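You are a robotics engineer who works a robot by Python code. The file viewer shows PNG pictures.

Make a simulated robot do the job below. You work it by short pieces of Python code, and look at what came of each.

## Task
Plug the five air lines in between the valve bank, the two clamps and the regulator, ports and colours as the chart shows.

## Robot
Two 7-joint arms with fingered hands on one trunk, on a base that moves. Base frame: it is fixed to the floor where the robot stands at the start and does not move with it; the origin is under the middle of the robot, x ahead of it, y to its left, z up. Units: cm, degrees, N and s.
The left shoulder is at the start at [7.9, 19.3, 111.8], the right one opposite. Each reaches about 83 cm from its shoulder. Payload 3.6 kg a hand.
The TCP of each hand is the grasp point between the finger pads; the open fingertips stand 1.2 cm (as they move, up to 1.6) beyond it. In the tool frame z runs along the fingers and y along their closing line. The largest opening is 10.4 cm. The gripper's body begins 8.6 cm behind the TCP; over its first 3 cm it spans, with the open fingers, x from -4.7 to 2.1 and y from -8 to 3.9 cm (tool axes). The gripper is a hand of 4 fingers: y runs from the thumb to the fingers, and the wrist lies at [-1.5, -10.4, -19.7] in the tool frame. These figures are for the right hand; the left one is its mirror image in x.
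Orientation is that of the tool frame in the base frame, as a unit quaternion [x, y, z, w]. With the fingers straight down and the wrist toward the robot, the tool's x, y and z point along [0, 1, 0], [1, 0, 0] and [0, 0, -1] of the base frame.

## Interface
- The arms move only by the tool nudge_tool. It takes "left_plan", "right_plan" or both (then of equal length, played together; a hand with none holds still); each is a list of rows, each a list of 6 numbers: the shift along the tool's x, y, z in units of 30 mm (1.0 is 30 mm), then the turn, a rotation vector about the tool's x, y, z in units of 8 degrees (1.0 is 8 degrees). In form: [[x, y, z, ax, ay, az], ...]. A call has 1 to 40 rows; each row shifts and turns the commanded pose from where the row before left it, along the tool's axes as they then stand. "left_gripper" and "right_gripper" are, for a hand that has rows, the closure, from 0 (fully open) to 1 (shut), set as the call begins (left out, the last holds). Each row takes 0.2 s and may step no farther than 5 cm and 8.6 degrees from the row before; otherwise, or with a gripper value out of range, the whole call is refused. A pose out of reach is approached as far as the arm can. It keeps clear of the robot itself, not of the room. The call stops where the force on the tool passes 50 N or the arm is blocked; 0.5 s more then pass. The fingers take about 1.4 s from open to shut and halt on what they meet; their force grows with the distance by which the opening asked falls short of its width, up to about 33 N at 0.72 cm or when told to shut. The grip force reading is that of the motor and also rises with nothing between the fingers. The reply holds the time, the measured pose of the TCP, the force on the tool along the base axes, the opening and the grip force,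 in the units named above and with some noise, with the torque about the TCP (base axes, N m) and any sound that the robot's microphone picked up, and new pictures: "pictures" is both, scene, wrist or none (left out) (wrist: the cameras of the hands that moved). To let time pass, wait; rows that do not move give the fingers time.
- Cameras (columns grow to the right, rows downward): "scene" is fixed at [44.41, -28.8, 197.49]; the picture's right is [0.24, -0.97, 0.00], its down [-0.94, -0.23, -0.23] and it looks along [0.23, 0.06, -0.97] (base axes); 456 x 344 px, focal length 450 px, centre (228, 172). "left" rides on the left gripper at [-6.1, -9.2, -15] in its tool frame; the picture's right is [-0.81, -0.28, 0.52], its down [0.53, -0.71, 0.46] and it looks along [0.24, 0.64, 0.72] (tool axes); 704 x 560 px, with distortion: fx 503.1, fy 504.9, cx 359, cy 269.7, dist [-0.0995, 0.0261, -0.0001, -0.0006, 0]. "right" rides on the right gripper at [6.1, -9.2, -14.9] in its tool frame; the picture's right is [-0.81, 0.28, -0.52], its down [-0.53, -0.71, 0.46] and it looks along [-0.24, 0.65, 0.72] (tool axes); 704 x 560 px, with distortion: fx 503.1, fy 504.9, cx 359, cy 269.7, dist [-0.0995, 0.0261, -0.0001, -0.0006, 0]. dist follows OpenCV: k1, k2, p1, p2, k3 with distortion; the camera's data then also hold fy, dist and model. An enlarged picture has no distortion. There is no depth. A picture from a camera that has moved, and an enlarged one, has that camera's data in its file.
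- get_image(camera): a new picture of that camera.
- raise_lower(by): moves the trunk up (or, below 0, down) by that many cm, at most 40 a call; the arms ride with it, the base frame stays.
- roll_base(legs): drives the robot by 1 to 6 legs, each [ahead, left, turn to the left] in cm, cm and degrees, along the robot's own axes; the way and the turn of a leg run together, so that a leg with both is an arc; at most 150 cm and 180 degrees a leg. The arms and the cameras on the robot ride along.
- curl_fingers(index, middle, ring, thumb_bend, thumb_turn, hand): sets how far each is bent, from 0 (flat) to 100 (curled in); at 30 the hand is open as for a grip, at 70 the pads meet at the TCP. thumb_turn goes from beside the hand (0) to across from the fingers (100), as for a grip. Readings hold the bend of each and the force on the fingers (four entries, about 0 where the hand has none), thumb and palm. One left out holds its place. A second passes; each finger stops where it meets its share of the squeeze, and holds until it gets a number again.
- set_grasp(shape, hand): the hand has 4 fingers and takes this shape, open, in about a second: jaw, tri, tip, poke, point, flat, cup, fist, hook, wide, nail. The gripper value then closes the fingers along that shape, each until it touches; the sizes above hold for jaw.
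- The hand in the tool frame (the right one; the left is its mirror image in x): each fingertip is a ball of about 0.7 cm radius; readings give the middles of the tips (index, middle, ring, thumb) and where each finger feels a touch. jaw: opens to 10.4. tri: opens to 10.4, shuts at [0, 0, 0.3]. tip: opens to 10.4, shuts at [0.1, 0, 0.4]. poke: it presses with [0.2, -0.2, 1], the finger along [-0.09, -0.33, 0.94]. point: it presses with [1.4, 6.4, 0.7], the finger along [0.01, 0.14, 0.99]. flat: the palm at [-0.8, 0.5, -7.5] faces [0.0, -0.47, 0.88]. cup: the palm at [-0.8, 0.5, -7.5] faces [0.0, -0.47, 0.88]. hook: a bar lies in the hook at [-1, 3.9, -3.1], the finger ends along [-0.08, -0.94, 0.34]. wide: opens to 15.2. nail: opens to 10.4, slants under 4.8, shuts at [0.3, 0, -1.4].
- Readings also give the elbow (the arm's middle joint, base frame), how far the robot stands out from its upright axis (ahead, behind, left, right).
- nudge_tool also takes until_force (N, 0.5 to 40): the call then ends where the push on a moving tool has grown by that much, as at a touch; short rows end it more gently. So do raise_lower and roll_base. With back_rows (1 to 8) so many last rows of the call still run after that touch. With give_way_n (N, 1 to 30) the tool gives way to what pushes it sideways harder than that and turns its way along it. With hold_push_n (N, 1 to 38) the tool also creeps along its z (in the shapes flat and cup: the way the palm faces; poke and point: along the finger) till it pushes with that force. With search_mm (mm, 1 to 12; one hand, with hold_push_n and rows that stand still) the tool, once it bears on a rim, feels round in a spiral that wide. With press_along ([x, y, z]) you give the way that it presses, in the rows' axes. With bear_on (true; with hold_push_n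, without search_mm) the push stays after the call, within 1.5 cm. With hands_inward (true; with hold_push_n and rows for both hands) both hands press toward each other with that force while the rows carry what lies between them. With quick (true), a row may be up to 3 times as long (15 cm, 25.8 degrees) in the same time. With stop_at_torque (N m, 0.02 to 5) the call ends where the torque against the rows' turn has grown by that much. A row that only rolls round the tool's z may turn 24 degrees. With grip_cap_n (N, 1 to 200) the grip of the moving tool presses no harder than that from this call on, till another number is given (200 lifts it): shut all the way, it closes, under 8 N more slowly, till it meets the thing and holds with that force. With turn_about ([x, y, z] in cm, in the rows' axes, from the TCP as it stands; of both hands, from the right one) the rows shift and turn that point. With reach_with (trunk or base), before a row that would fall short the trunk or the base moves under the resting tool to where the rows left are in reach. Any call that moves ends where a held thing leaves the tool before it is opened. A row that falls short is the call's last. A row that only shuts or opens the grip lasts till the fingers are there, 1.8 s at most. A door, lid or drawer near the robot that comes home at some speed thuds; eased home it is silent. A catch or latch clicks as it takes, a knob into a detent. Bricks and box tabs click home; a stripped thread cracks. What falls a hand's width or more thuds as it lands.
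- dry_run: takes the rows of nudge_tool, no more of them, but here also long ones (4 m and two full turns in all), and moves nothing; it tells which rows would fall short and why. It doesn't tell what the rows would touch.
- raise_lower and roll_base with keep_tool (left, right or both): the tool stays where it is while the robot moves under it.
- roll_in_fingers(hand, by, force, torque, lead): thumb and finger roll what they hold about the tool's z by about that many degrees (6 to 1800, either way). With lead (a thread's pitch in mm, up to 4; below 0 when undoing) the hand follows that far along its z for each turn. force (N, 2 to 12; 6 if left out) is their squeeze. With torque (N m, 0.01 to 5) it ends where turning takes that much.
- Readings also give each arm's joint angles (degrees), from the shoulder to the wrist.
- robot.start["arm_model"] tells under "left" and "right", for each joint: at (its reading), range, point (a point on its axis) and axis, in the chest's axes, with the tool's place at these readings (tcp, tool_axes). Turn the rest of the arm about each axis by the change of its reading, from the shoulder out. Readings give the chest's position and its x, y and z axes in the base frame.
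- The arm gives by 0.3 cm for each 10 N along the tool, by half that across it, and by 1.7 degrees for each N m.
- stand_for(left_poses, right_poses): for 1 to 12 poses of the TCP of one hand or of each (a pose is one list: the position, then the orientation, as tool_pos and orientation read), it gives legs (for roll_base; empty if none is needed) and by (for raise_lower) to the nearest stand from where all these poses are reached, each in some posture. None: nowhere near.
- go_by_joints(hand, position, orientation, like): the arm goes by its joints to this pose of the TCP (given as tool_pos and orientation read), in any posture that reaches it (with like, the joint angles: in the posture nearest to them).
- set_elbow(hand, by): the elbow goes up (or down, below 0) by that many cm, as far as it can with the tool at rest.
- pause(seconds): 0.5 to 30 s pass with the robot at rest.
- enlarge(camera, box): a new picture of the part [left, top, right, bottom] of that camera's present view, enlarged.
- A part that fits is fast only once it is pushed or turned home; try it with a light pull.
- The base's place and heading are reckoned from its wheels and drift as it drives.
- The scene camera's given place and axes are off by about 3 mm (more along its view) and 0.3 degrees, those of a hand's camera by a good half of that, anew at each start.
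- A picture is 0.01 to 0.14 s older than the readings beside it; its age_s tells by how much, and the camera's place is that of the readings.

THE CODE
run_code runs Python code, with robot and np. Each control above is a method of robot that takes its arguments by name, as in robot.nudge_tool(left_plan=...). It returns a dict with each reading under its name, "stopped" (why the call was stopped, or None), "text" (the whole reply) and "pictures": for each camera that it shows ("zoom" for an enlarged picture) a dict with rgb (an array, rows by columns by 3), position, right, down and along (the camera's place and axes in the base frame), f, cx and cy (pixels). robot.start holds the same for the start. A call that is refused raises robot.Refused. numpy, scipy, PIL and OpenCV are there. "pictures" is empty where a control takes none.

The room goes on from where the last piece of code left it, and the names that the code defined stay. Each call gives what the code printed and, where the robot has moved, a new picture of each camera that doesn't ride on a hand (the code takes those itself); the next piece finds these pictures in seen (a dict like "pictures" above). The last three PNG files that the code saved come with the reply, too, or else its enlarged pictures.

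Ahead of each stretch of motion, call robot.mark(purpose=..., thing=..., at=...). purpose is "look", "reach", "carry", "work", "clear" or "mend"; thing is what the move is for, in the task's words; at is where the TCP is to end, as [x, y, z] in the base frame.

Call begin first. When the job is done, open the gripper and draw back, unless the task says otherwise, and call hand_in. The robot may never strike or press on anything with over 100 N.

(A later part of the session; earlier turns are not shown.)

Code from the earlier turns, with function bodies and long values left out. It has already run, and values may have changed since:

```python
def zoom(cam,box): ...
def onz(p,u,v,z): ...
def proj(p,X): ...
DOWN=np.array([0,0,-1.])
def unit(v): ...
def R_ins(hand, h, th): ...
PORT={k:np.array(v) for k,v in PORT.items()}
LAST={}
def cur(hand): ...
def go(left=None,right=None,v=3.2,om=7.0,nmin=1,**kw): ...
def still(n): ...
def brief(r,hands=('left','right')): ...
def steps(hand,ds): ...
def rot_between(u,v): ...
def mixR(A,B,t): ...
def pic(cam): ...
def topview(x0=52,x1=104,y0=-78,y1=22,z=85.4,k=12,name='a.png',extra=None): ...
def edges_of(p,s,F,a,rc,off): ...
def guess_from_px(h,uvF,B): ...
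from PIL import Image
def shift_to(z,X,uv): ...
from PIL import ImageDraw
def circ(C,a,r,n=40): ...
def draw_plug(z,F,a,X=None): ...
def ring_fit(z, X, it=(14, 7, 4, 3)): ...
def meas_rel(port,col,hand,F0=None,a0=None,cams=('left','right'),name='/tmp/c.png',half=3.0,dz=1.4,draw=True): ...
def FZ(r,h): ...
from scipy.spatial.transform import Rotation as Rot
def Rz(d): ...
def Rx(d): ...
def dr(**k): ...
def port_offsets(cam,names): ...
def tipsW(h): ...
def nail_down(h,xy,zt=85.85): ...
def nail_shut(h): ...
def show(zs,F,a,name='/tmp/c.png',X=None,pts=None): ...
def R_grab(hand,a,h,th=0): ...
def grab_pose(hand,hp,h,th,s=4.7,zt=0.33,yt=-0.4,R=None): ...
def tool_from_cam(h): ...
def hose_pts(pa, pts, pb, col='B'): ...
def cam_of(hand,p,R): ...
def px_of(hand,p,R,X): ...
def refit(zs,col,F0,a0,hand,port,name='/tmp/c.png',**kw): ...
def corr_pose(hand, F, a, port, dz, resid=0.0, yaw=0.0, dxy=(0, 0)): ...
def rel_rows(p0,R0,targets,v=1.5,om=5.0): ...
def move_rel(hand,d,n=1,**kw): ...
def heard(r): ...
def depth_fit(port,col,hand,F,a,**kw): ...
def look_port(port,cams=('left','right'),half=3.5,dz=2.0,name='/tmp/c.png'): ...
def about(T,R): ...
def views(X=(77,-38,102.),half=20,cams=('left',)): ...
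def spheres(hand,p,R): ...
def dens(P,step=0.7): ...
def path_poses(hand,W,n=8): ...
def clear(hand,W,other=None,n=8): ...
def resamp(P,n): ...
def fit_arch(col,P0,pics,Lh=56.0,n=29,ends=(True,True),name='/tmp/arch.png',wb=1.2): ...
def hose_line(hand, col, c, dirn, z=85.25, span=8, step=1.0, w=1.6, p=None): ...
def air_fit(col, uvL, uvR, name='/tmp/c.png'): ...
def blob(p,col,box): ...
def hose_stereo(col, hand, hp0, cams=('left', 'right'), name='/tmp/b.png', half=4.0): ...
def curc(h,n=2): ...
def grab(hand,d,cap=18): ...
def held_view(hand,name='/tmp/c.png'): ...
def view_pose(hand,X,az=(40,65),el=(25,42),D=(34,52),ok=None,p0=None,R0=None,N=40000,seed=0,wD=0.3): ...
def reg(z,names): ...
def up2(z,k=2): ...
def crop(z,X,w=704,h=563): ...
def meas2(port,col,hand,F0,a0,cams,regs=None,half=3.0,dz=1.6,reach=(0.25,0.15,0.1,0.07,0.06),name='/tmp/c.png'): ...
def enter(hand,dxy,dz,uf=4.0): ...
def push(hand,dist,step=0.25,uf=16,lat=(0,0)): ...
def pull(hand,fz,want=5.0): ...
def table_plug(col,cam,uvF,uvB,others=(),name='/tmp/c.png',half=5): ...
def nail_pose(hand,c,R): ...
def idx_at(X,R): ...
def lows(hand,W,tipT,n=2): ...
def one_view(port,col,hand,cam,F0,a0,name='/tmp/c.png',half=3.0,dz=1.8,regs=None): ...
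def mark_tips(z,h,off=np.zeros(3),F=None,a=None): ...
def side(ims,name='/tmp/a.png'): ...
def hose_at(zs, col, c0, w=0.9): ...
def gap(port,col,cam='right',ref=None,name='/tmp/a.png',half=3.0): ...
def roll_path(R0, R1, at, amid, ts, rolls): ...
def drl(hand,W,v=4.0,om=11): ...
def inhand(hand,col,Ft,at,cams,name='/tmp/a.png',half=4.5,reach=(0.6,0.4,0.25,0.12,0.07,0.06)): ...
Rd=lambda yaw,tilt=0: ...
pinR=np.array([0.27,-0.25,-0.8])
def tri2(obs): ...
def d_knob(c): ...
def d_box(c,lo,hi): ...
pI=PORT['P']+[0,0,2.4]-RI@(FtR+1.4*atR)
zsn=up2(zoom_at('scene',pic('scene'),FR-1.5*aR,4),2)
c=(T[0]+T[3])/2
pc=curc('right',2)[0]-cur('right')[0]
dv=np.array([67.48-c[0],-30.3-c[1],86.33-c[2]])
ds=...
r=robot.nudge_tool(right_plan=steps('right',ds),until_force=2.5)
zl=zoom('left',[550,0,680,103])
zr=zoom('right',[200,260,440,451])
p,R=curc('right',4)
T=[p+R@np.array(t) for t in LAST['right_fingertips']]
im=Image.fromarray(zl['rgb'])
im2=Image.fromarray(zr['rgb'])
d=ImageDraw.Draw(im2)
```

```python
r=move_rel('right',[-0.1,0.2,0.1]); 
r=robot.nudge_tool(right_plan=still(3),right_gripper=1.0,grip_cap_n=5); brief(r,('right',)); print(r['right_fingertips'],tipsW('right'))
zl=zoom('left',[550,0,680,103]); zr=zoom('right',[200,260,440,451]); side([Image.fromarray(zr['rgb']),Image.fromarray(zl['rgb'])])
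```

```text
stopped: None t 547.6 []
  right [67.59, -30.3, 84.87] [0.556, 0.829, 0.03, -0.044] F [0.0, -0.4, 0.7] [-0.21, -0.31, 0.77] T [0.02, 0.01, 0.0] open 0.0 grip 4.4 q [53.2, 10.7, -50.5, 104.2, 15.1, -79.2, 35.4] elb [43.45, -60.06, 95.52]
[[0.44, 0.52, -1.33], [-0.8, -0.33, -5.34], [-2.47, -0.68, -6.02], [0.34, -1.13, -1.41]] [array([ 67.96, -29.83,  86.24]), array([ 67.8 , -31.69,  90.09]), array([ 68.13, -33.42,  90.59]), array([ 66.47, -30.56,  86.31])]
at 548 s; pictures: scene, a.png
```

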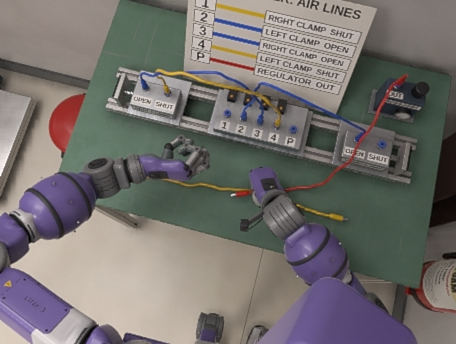

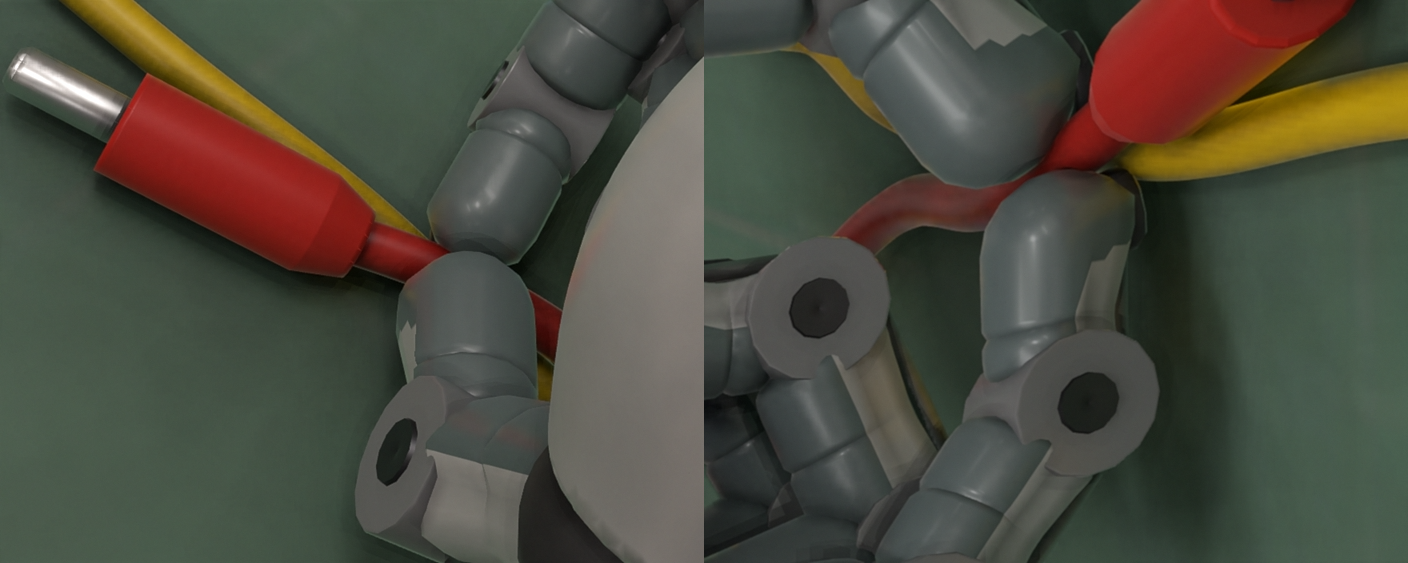

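```python
robot.mark(purpose='carry',thing='red air line, plug to port P',at=[float(x) for x in pI])
r=robot.nudge_tool(right_plan=steps('right',[[0,0,0.3]]+[[0.1,-0.1,0.9]]*4),grip_cap_n=20); brief(r,('right',)); print(r['right_fingertips'])
FtR,atR=inhand('right','R',np.array([4.95,-0.3,-0.3]),unit([0.985,-0.03,0.16]),('right',))
zl=zoom('left',[500,0,704,162]); Image.fromarray(zl['rgb']).save('/tmp/b.png')
```

```text
stopped: None t 549.0 []
  right [67.99, -30.67, 88.87] [0.556, 0.829, 0.03, -0.044] F [-0.7, 0.5, -0.6]  T [-0.03, 0.02, -0.01] open 0.0 grip 19.9 q [57.2, 10.7, -49.1, 107.5, 18.4, -85.1, 36.0] elb [44.97, -60.37, 96.61]
[[0.39, 0.47, -1.3], [-0.72, -0.2, -5.8], [-2.52, -0.48, -6.63], [0.34, -1.13, -1.41]]
F [ 66.49 -26.16  89.27] a [-0.37  0.93  0.09] inhand [4.68 0.29 0.08] [1.   0.01 0.02] cost 11.7 [[-0.  0.]]
at 549 s; pictures: scene, a.png, b.png
```

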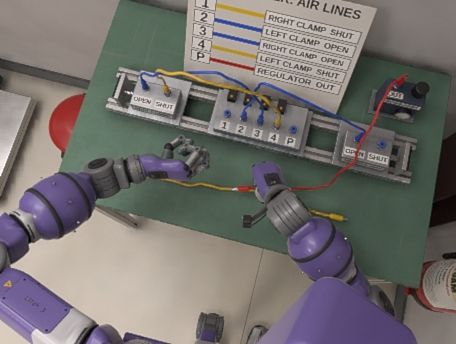

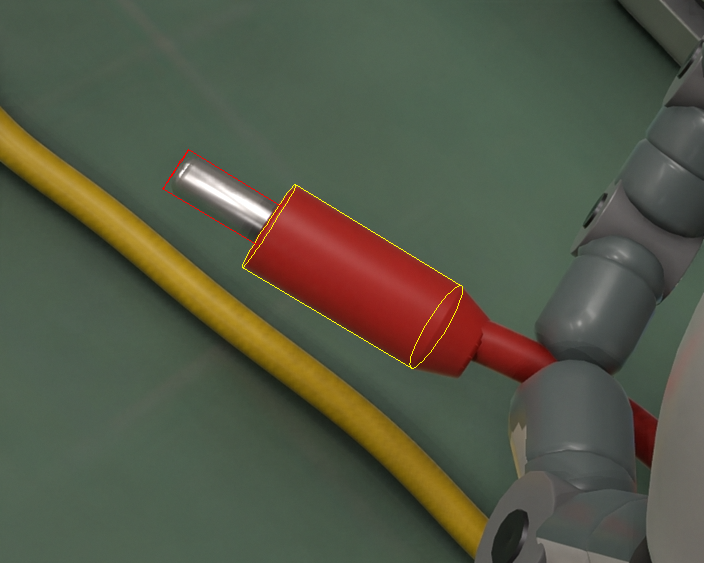

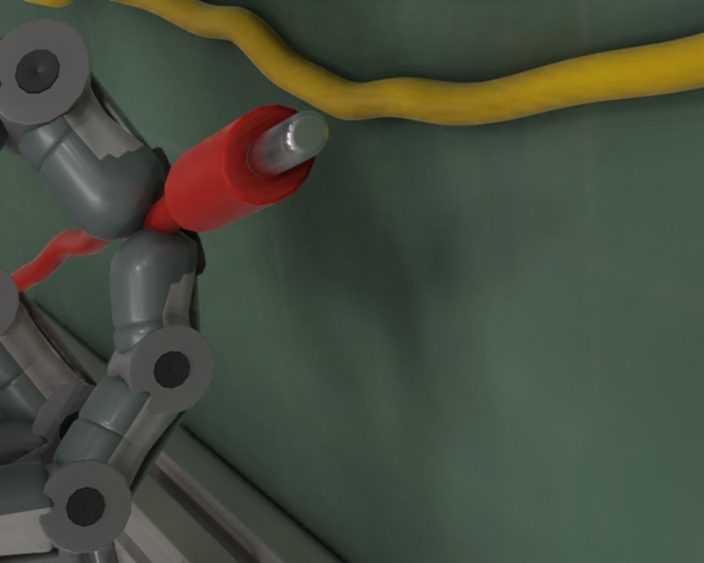

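```python
FtR,atR=inhand('right','R',np.array([4.9,-0.3,-0.4]),unit([0.985,-0.03,0.12]),('right','left'),reach=(0.4,0.25,0.12,0.07,0.06))
zl=zoom('left',[510,30,628,124]); Image.fromarray(zl['rgb']).resize((1056,844),Image.BICUBIC).save('/tmp/b.png')
```

```text
F [ 66.65 -26.12  89.  ] a [-0.28  0.96 -0.06] inhand [4.64 0.45 0.34] [0.98 0.1  0.16] cost 39.4 [[-0.   -0.  ]
 [-0.37 -0.07]]
at 549 s; pictures: a.png, b.png
```

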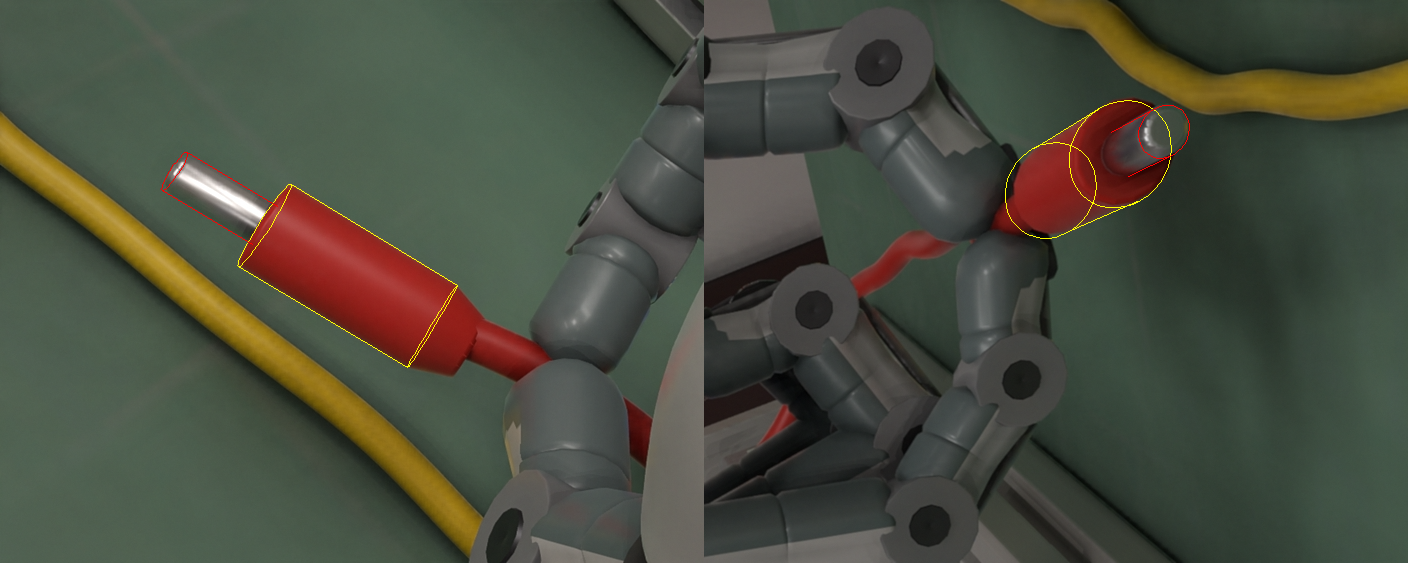

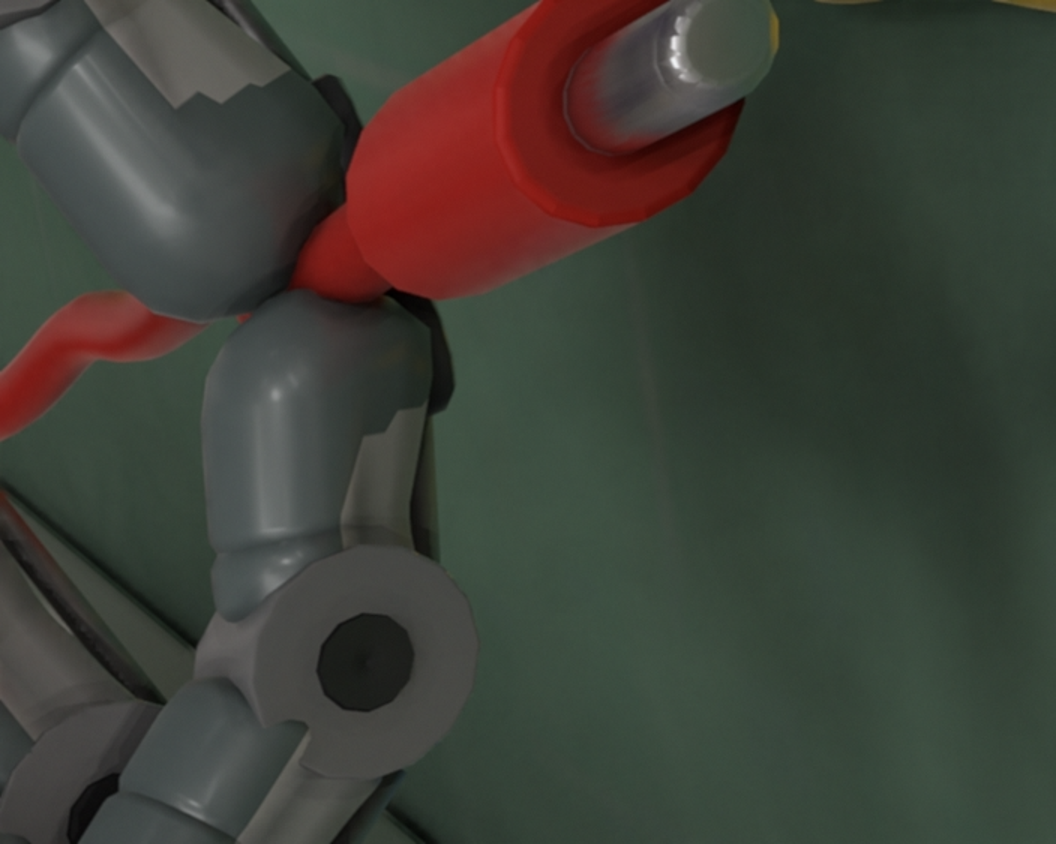

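```python
p0,R0=cur('right'); FtR=np.array([4.9,-0.2,-0.2]); atR=unit([0.985,0.0,0.15])
RI=R_ins('left',-22,9); pI=PORT['P']+[0,0,2.4]-RI@(FtR+1.4*atR)
Rs=roll_path(R0,RI,atR,unit([-0.2,0.68,-0.7]),[0.15,0.45,0.78,0.97],[0.1,0.35,0.7,0.95])
pins=[np.array(v) for v in([69,-31.5,94],[72.5,-33,98.5],[76.5,-35,100.7],[80,-36.6,101.2])]
Wc=[(q-R@pinR,R) for q,R in zip(pins,Rs)]+[(pI,RI)]
if dr(right=Wc[:3]):
    r=go(right=Wc[:3],v=2.0,om=6,until_force=4); print(r['right_fingertips'])
    pl=pic('left'); pr=pic('right'); side([Image.fromarray(pl['rgb']),Image.fromarray(pr['rgb'])])
    Image.fromarray(zoom('scene',[170,30,456,246])['rgb']).resize((1140,860),Image.BICUBIC).save('/tmp/b.png')
```

```text
roll -93.69720645541244
DRY: every row is in reach
stopped: None t 556.3 []
  right [77.44, -34.89, 100.67] [0.16, 0.782, 0.102, 0.594] F [-0.2, -1.1, 0.5]  T [0.02, -0.01, 0.02] open 0.0 grip 19.7 q [73.6, 34.6, -77.5, 114.0, -31.1, -42.3, 22.4] elb [47.42, -71.91, 104.07]
   right err [ 0.07 -0.   -0.14] 0.33 rows 19
[[0.4, 0.38, -1.28], [-0.72, -0.2, -5.8], [-2.52, -0.48, -6.63], [0.3, -1.04, -1.36]]
at 556 s; pictures: scene, a.png, b.png
```

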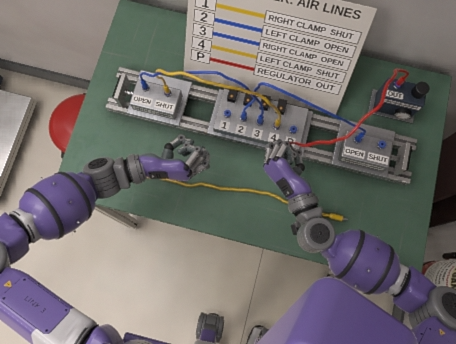

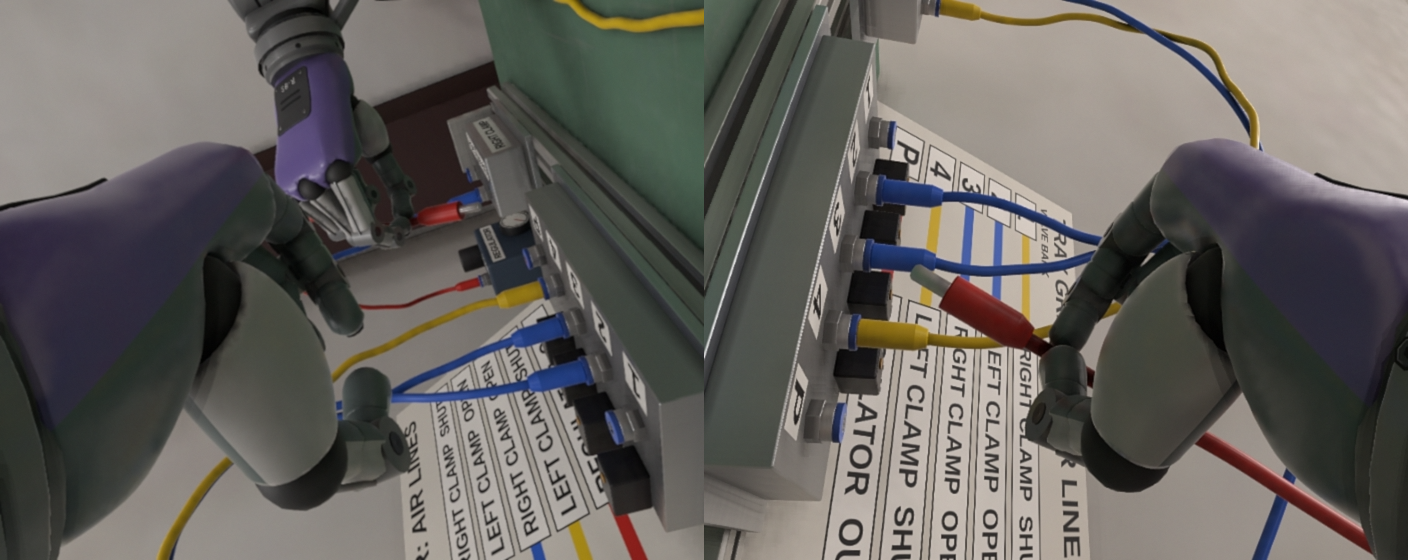

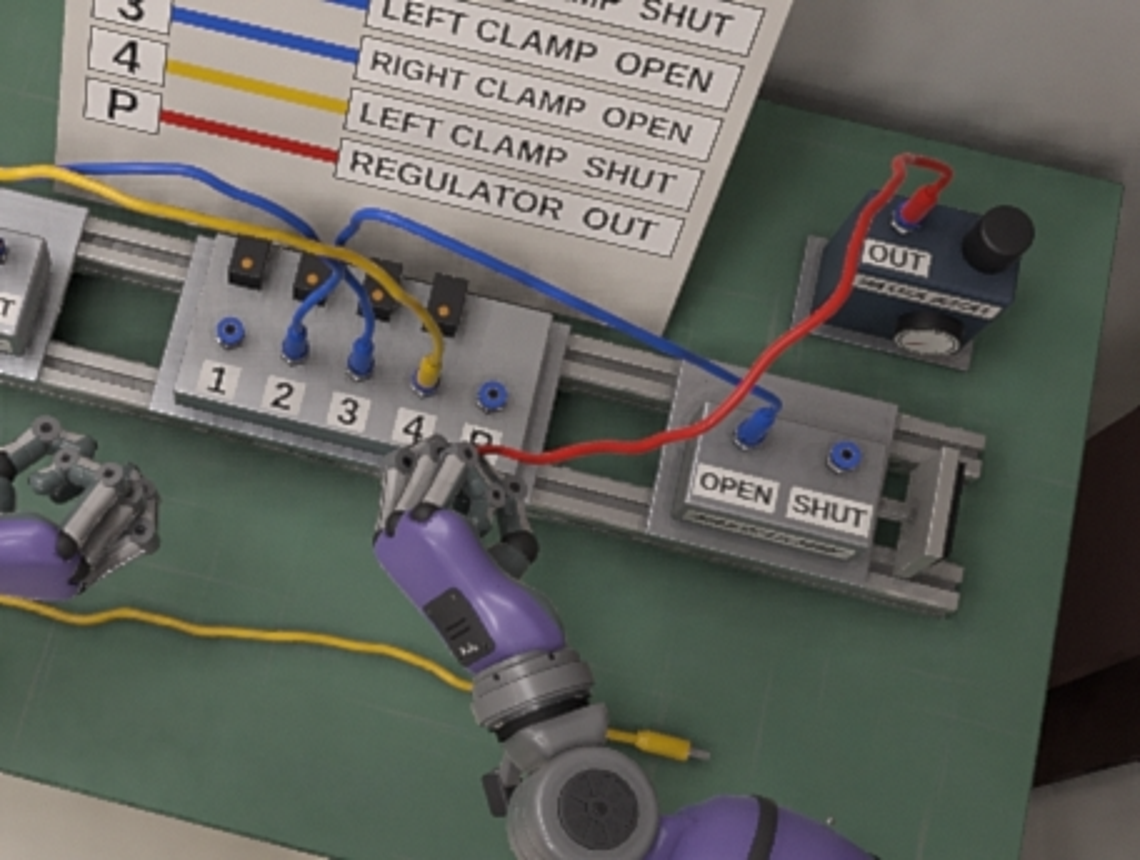

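```python
FtR,atR=inhand('right','R',np.array([4.9,0.0,-0.2]),unit([0.985,0.05,0.15]),('right','left'),reach=(0.6,0.4,0.25,0.12,0.07,0.06),name='/tmp/b.png')
RI=R_ins('left',-22,9); Q=rot_between(RI@atR,DOWN); print('extra turn',np.degrees(Rot.from_matrix(Q).magnitude())); RI=mixR(RI,Q@RI,0.7); pI=PORT['P']+[0,0,2.0]-RI@(FtR+1.4*atR)
Wc2=[Wc[3],(pI,RI)]; C,rr=spheres('right',pI-[0,0,3.8],RI); print(C[16],C[12])
clear('right',Wc2)
if dr(right=Wc2) and abs(atR[0])>0.93:
    r=go(right=Wc2,v=1.2,om=4,until_force=4); print(r['right_fingertips'])
    p,R=cur('right'); F,a=meas2('P','R','right',p+R@FtR,R@atR,('right','left'),half=4.0,dz=2.6,reach=(0.7,0.45,0.25,0.12,0.07,0.06))
```

```text
F [ 76.42 -32.9   96.55] a [-0.09  0.44 -0.89] inhand [ 4.68  0.37 -0.01] [0.99 0.08 0.14] cost 21.3 [[-0.  -0. ]
 [-0.1 -0.4]]
extra turn 4.621662961539364
[ 72.51 -51.18  93.75] [ 70.11 -52.52 101.88]
CLEAR right {'B1': (3.7, 'thMCP', 2.0, [83.0, -47.0, 106.0]), 'Y2': (1.8, 'index', 2.0, [83.0, -32.0, 99.0]), 'B2': (7.9, 'midK', 2.0, [83.0, -25.0, 103.0]), 'R': (3.9, 'cam', 2.0, [78.0, -50.0, 94.0]), 'left': (11.7, 'idxM', 0.12, [67.0, -18.0, 102.0])}
DRY: every row is in reach
stopped: None t 560.3 []
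  right [84.2, -35.83, 100.87] [-0.162, 0.741, 0.105, 0.644] F [0.2, 1.1, -0.3]  T [-0.03, 0.01, -0.04] open 0.0 grip 20.2 q [88.1, 37.6, -81.0, 89.9, -34.2, 7.6, 15.6] elb [50.38, -73.18, 110.4]
   right err [0.03 0.08 0.16] 0.2 rows 14
[[0.4, 0.38, -1.28], [-0.72, -0.2, -5.8], [-2.52, -0.48, -6.63], [0.36, -0.96, -1.57]]
  reg P [ 0.03 -0.05 -0.1 ] grow -1.1 n 89 rms 0.34
  reg P [ 0.04  0.04 -0.13] grow -0.4 n 77 rms 0.65
tip-hole [ 0.02 -0.07  1.95] axis [ 0.    0.03 -1.  ] tilt 2.0 cost 34.7 inhand [ 4.77  0.33 -0.12] [0.98 0.08 0.17]
at 560 s; pictures: scene, b.png, c.png
```

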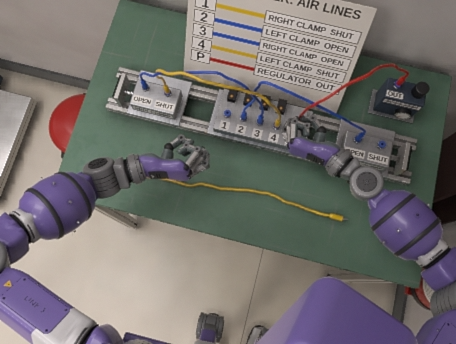

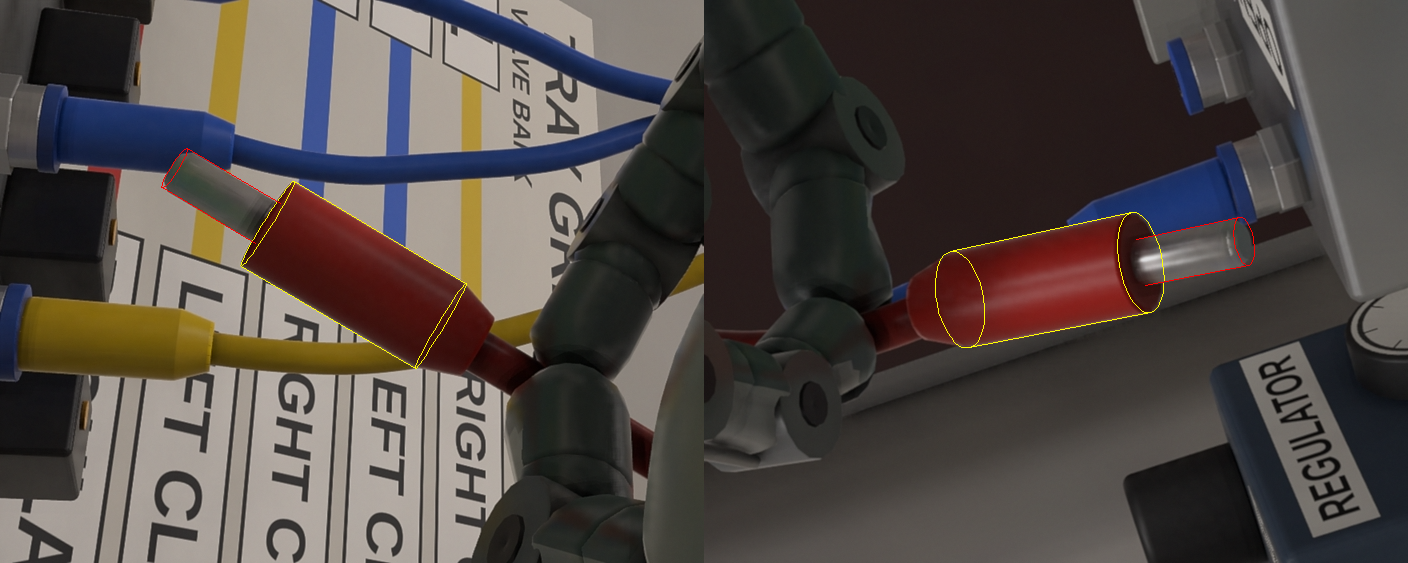

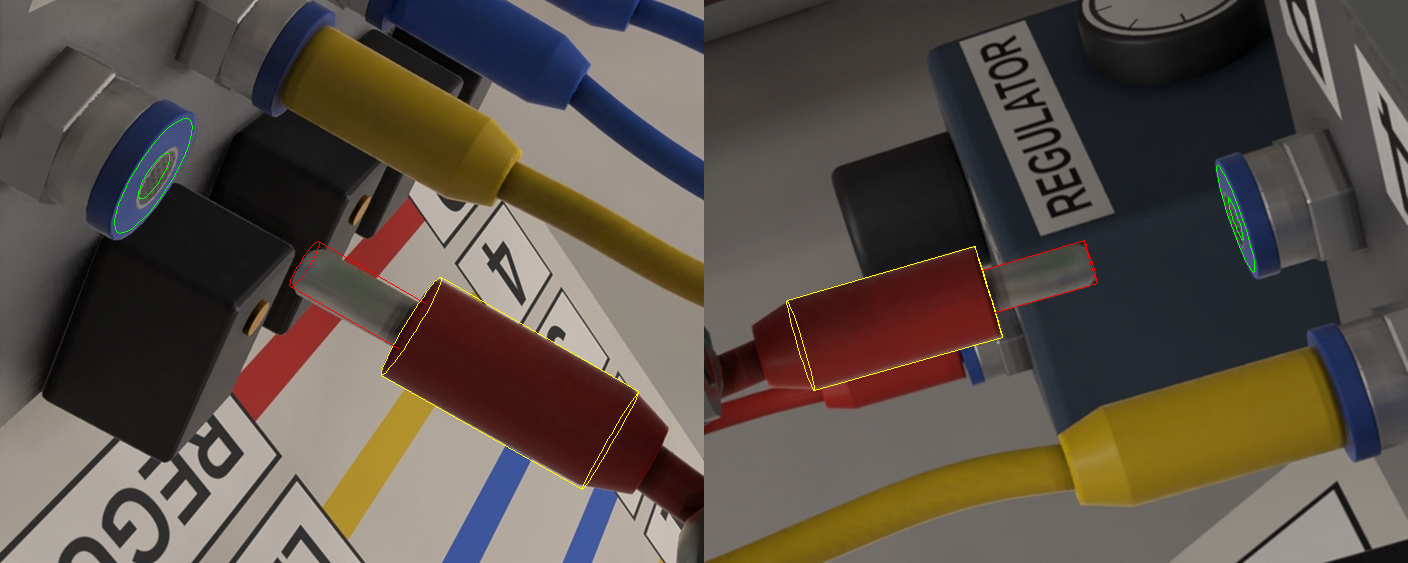

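```python
robot.mark(purpose='work',thing='red air line, plug into port P',at=[84.2,-35.7,97.2])
(p0,R0),(p1,R1),(Fp,ap)=corr_pose('right',F,a,'P',0.35,resid=0.5)
r=robot.nudge_tool(right_plan=rel_rows(p0,R0,[(p1,R1)],v=0.5,om=2.0),until_force=3); brief(r,('right',)); print(r['right_fingertips'])
F,a=meas2('P','R','right',Fp,ap,('right','left'),half=3.2,dz=2.0,reach=(0.3,0.2,0.12,0.07,0.06))
```

```text
stopped: None t 561.6 []
  right [84.2, -35.59, 99.16] [-0.172, 0.742, 0.094, 0.641] F [0.0, -0.2, 0.1]  T [0.0, -0.02, 0.03] open 0.0 grip 19.9 q [87.4, 36.7, -81.9, 88.5, -35.0, 7.6, 14.7] elb [50.59, -72.97, 109.85]
[[0.4, 0.38, -1.28], [-0.72, -0.2, -5.8], [-2.52, -0.48, -6.63], [0.36, -0.96, -1.57]]
  reg P [ 0.02 -0.02 -0.03] grow -0.5 n 86 rms 0.36
  reg P [ 0.04  0.04 -0.12] grow -0.5 n 76 rms 0.49
tip-hole [ 0.14 -0.11  0.4 ] axis [ 0.02 -0.01 -1.  ] tilt 1.1 cost 19.1 inhand [ 4.71  0.4  -0.02] [0.98 0.07 0.17]
at 562 s; pictures: scene, c.png
```

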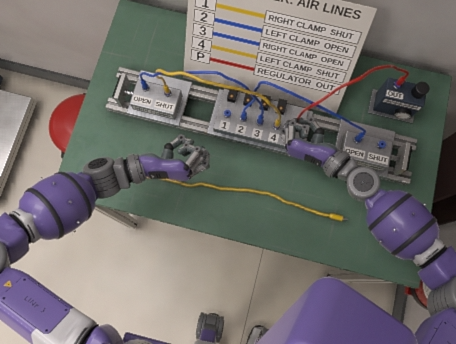

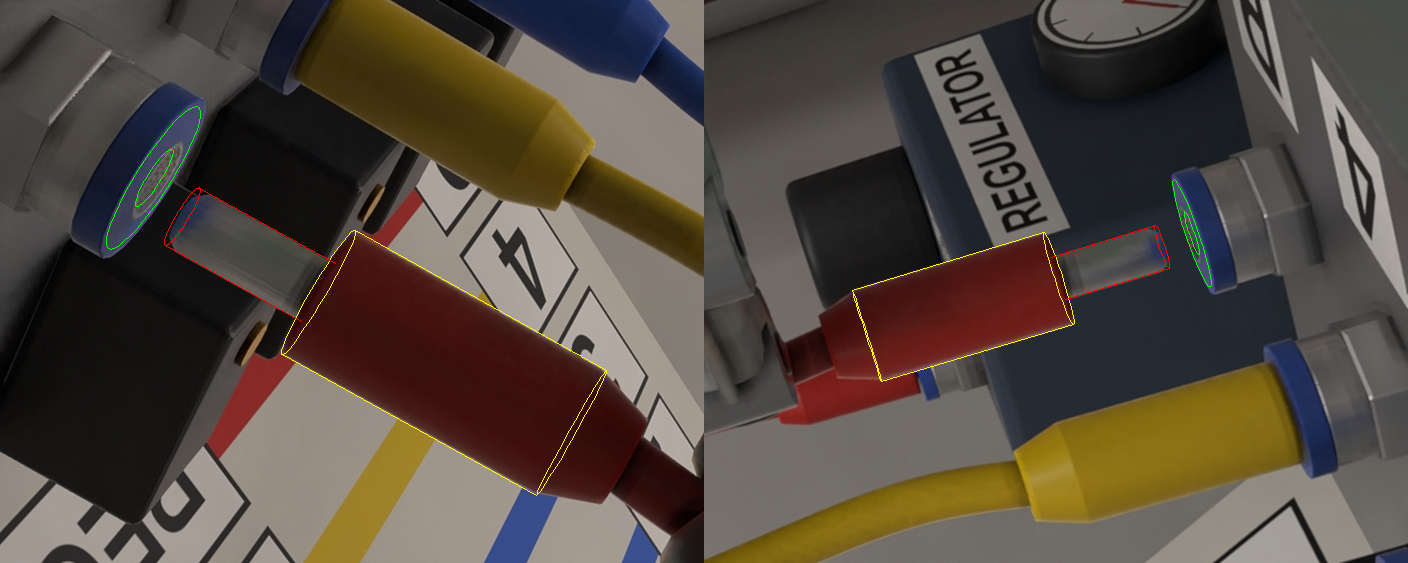

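```python
r,mv=enter('right',(-0.13,0.1),0.4)
zs=look_port('P',('right','left'),half=3.4,dz=2.2)
```

```text
stopped: stopped in row 6 (right hand): the force on the tool changed by as much as was asked; the commanded pose now lies on the row's line, as far along as the tool got t 563.4 []
  right [84.03, -35.52, 98.31] [-0.172, 0.742, 0.094, 0.641] F [0.2, 0.1, 1.2]  T [-0.02, 0.0, -0.02] open 0.0 grip 19.8 q [85.5, 36.2, -80.8, 87.9, -35.3, 7.8, 13.5] elb [50.15, -72.41, 109.3]
[[0.4, 0.38, -1.28], [-0.72, -0.2, -5.8], [-2.52, -0.48, -6.63], [0.36, -0.96, -1.57]] [0.1, 0.0, 0.0, 0.0, 0.1, 0.0]
moved [-0.42  0.17 -1.  ]
at 563 s; pictures: scene, c.png
```

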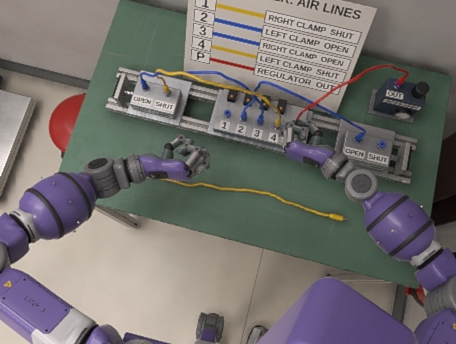

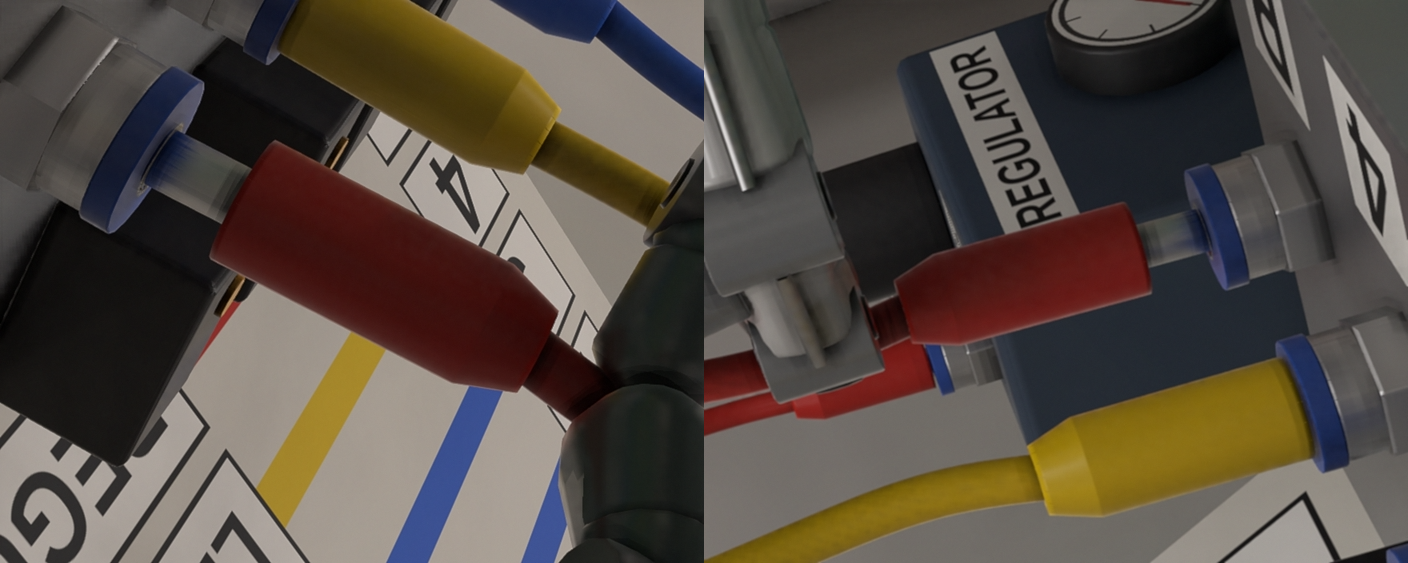

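```python
r=push('right',2.15,lat=(0.05,0)); print(heard(r))
zs=look_port('P',('right','left'),half=3.6,dz=2.4)
```

```text
stopped: None t 565.9 ['heard: snap']
  right [84.3, -35.47, 96.91] [-0.172, 0.74, 0.094, 0.643] F [-0.2, -0.2, 16.6] [0.25, 0.06, 14.3] T [-0.11, 0.12, 0.0] open 0.0 grip 19.7 q [82.0, 34.6, -77.6, 85.3, -36.0, 9.6, 10.7] elb [50.0, -71.91, 107.57]
[[0.44, 0.47, -1.19], [-0.72, -0.2, -5.8], [-2.52, -0.48, -6.63], [0.36, -0.96, -1.57]] [0.1, 0.1, 0.0, 0.1, 0.2, 0.0]
['heard: snap']
at 566 s; pictures: scene, c.png
```

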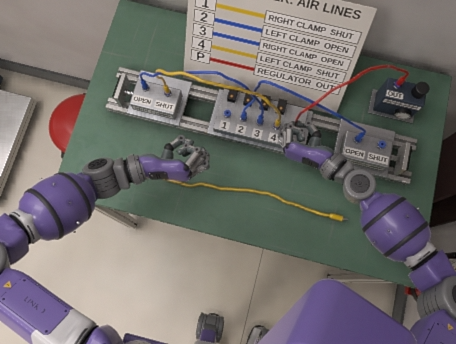

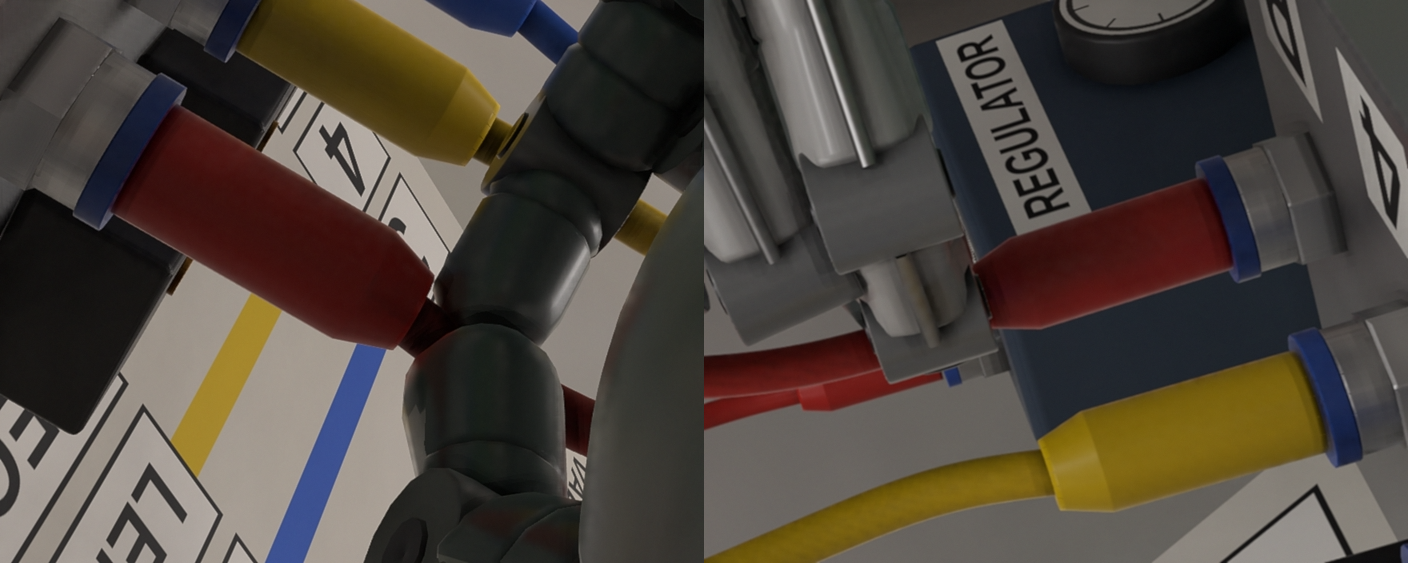

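```python
r=pull('right',15,want=4.0); print(heard(r))
zs=look_port('P',('right','left'),half=3.6,dz=2.4)
Image.fromarray(zoom('scene',[260,75,376,162])['rgb']).resize((912,688),Image.BICUBIC).save('/tmp/b.png')
```

```text
stopped: None t 567.0 []
  right [84.11, -35.6, 97.47] [-0.172, 0.742, 0.094, 0.642] F [1.2, -1.4, -2.7] [0.85, -0.4, -1.92] T [-0.02, -0.02, 0.01] open 0.0 grip 19.7 q [84.0, 35.7, -79.6, 87.1, -35.6, 8.4, 12.4] elb [50.22, -72.5, 108.47]
[]
at 567 s; pictures: scene, c.png, b.png
```

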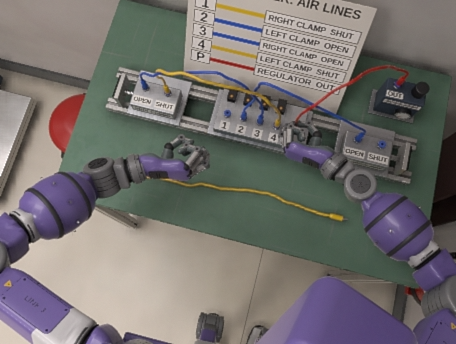

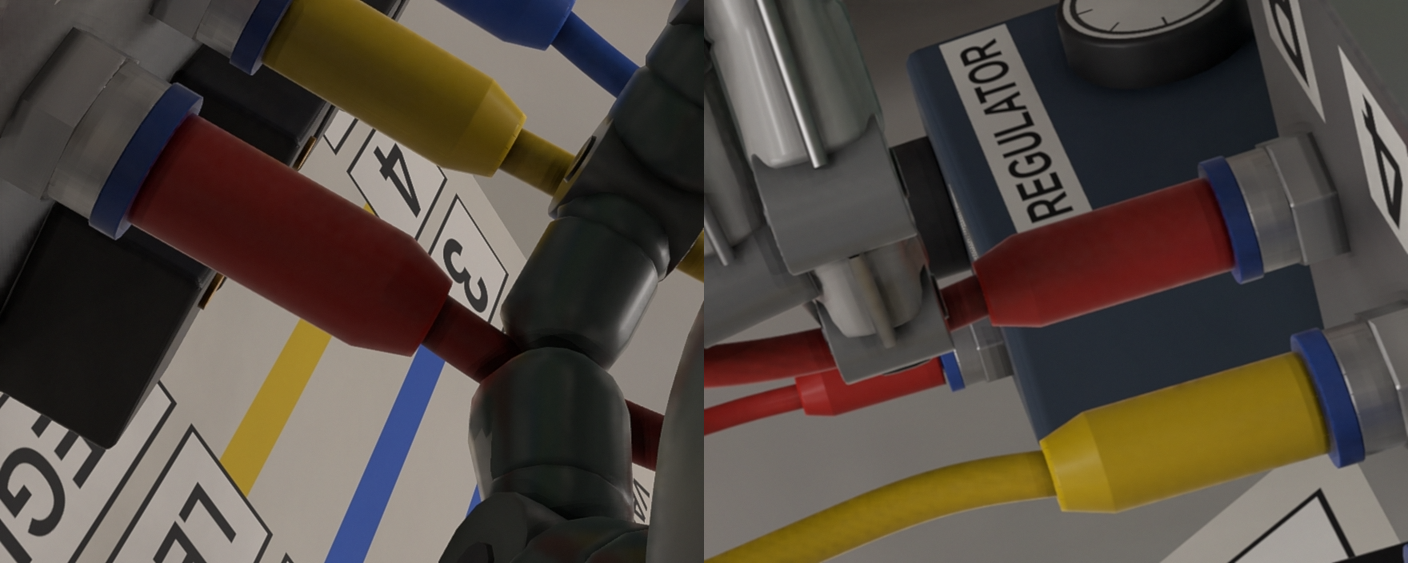

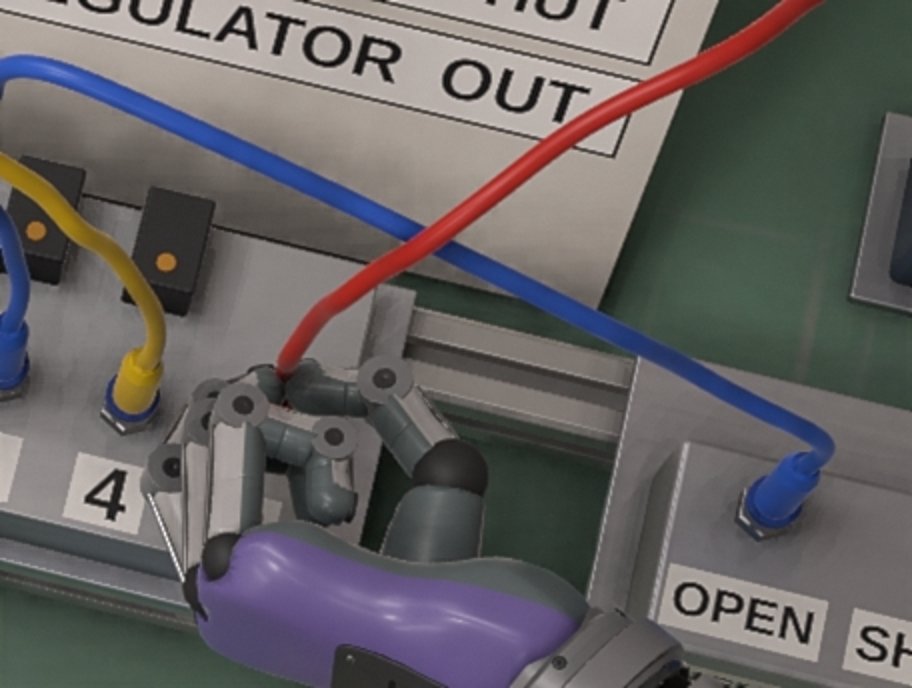

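```python
r=pull('right',0,want=2.5); print(heard(r))
if not heard(r) and r['right_mean force'][2]<-3:
    p0,R0=cur('right')
    robot.mark(purpose='clear',thing='red air line at port P',at=[float(x) for x in p0-7*R0[:,2]])
    r=robot.nudge_tool(right_plan=steps('right',[[0,0,-0.2],[0,0,0]]),right_gripper=0.84); brief(r,('right',)); print(r['right_fingertips'])
    r=robot.nudge_tool(right_plan=[[0,0,-0.3,0,0,0]]+[[0,0,-0.5,0,0,0]]*4,until_force=3); brief(r,('right',))
    pl=pic('left'); pr=pic('right'); side([Image.fromarray(pl['rgb']),Image.fromarray(pr['rgb'])])
    raw=topview(name='b.png',x1=110)
```

```text
stopped: None t 568.1 []
  right [84.15, -35.43, 97.6] [-0.172, 0.742, 0.095, 0.641] F [-0.7, -0.4, -7.5] [-0.31, -0.21, -7.11] T [0.02, -0.03, 0.01] open 0.0 grip 20.4 q [84.1, 35.7, -79.6, 87.1, -35.5, 8.5, 12.4] elb [49.92, -72.25, 108.72]
[]
stopped: None t 569.1 []
  right [84.07, -35.59, 97.63] [-0.172, 0.742, 0.095, 0.641] F [-0.2, -0.3, -0.5]  T [-0.04, 0.03, 0.0] open 1.77 grip 0.1 q [84.3, 35.6, -79.7, 87.0, -35.5, 8.4, 12.5] elb [50.12, -72.27, 108.75]
[[0.27, 1.6, -1.45], [-0.89, -0.42, -4.74], [-2.52, -0.7, -5.66], [0.12, -1.68, -1.51]]
stopped: None t 572.4 []
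  right [77.57, -38.22, 98.76] [-0.172, 0.742, 0.095, 0.641] F [0.6, -0.9, 0.0]  T [0.01, -0.01, -0.03] open 1.74 grip 0.1 q [84.9, 47.3, -84.6, 105.2, -35.2, 0.3, 13.8] elb [46.62, -77.33, 110.6]
at 572 s; pictures: scene, a.png, b.png
```

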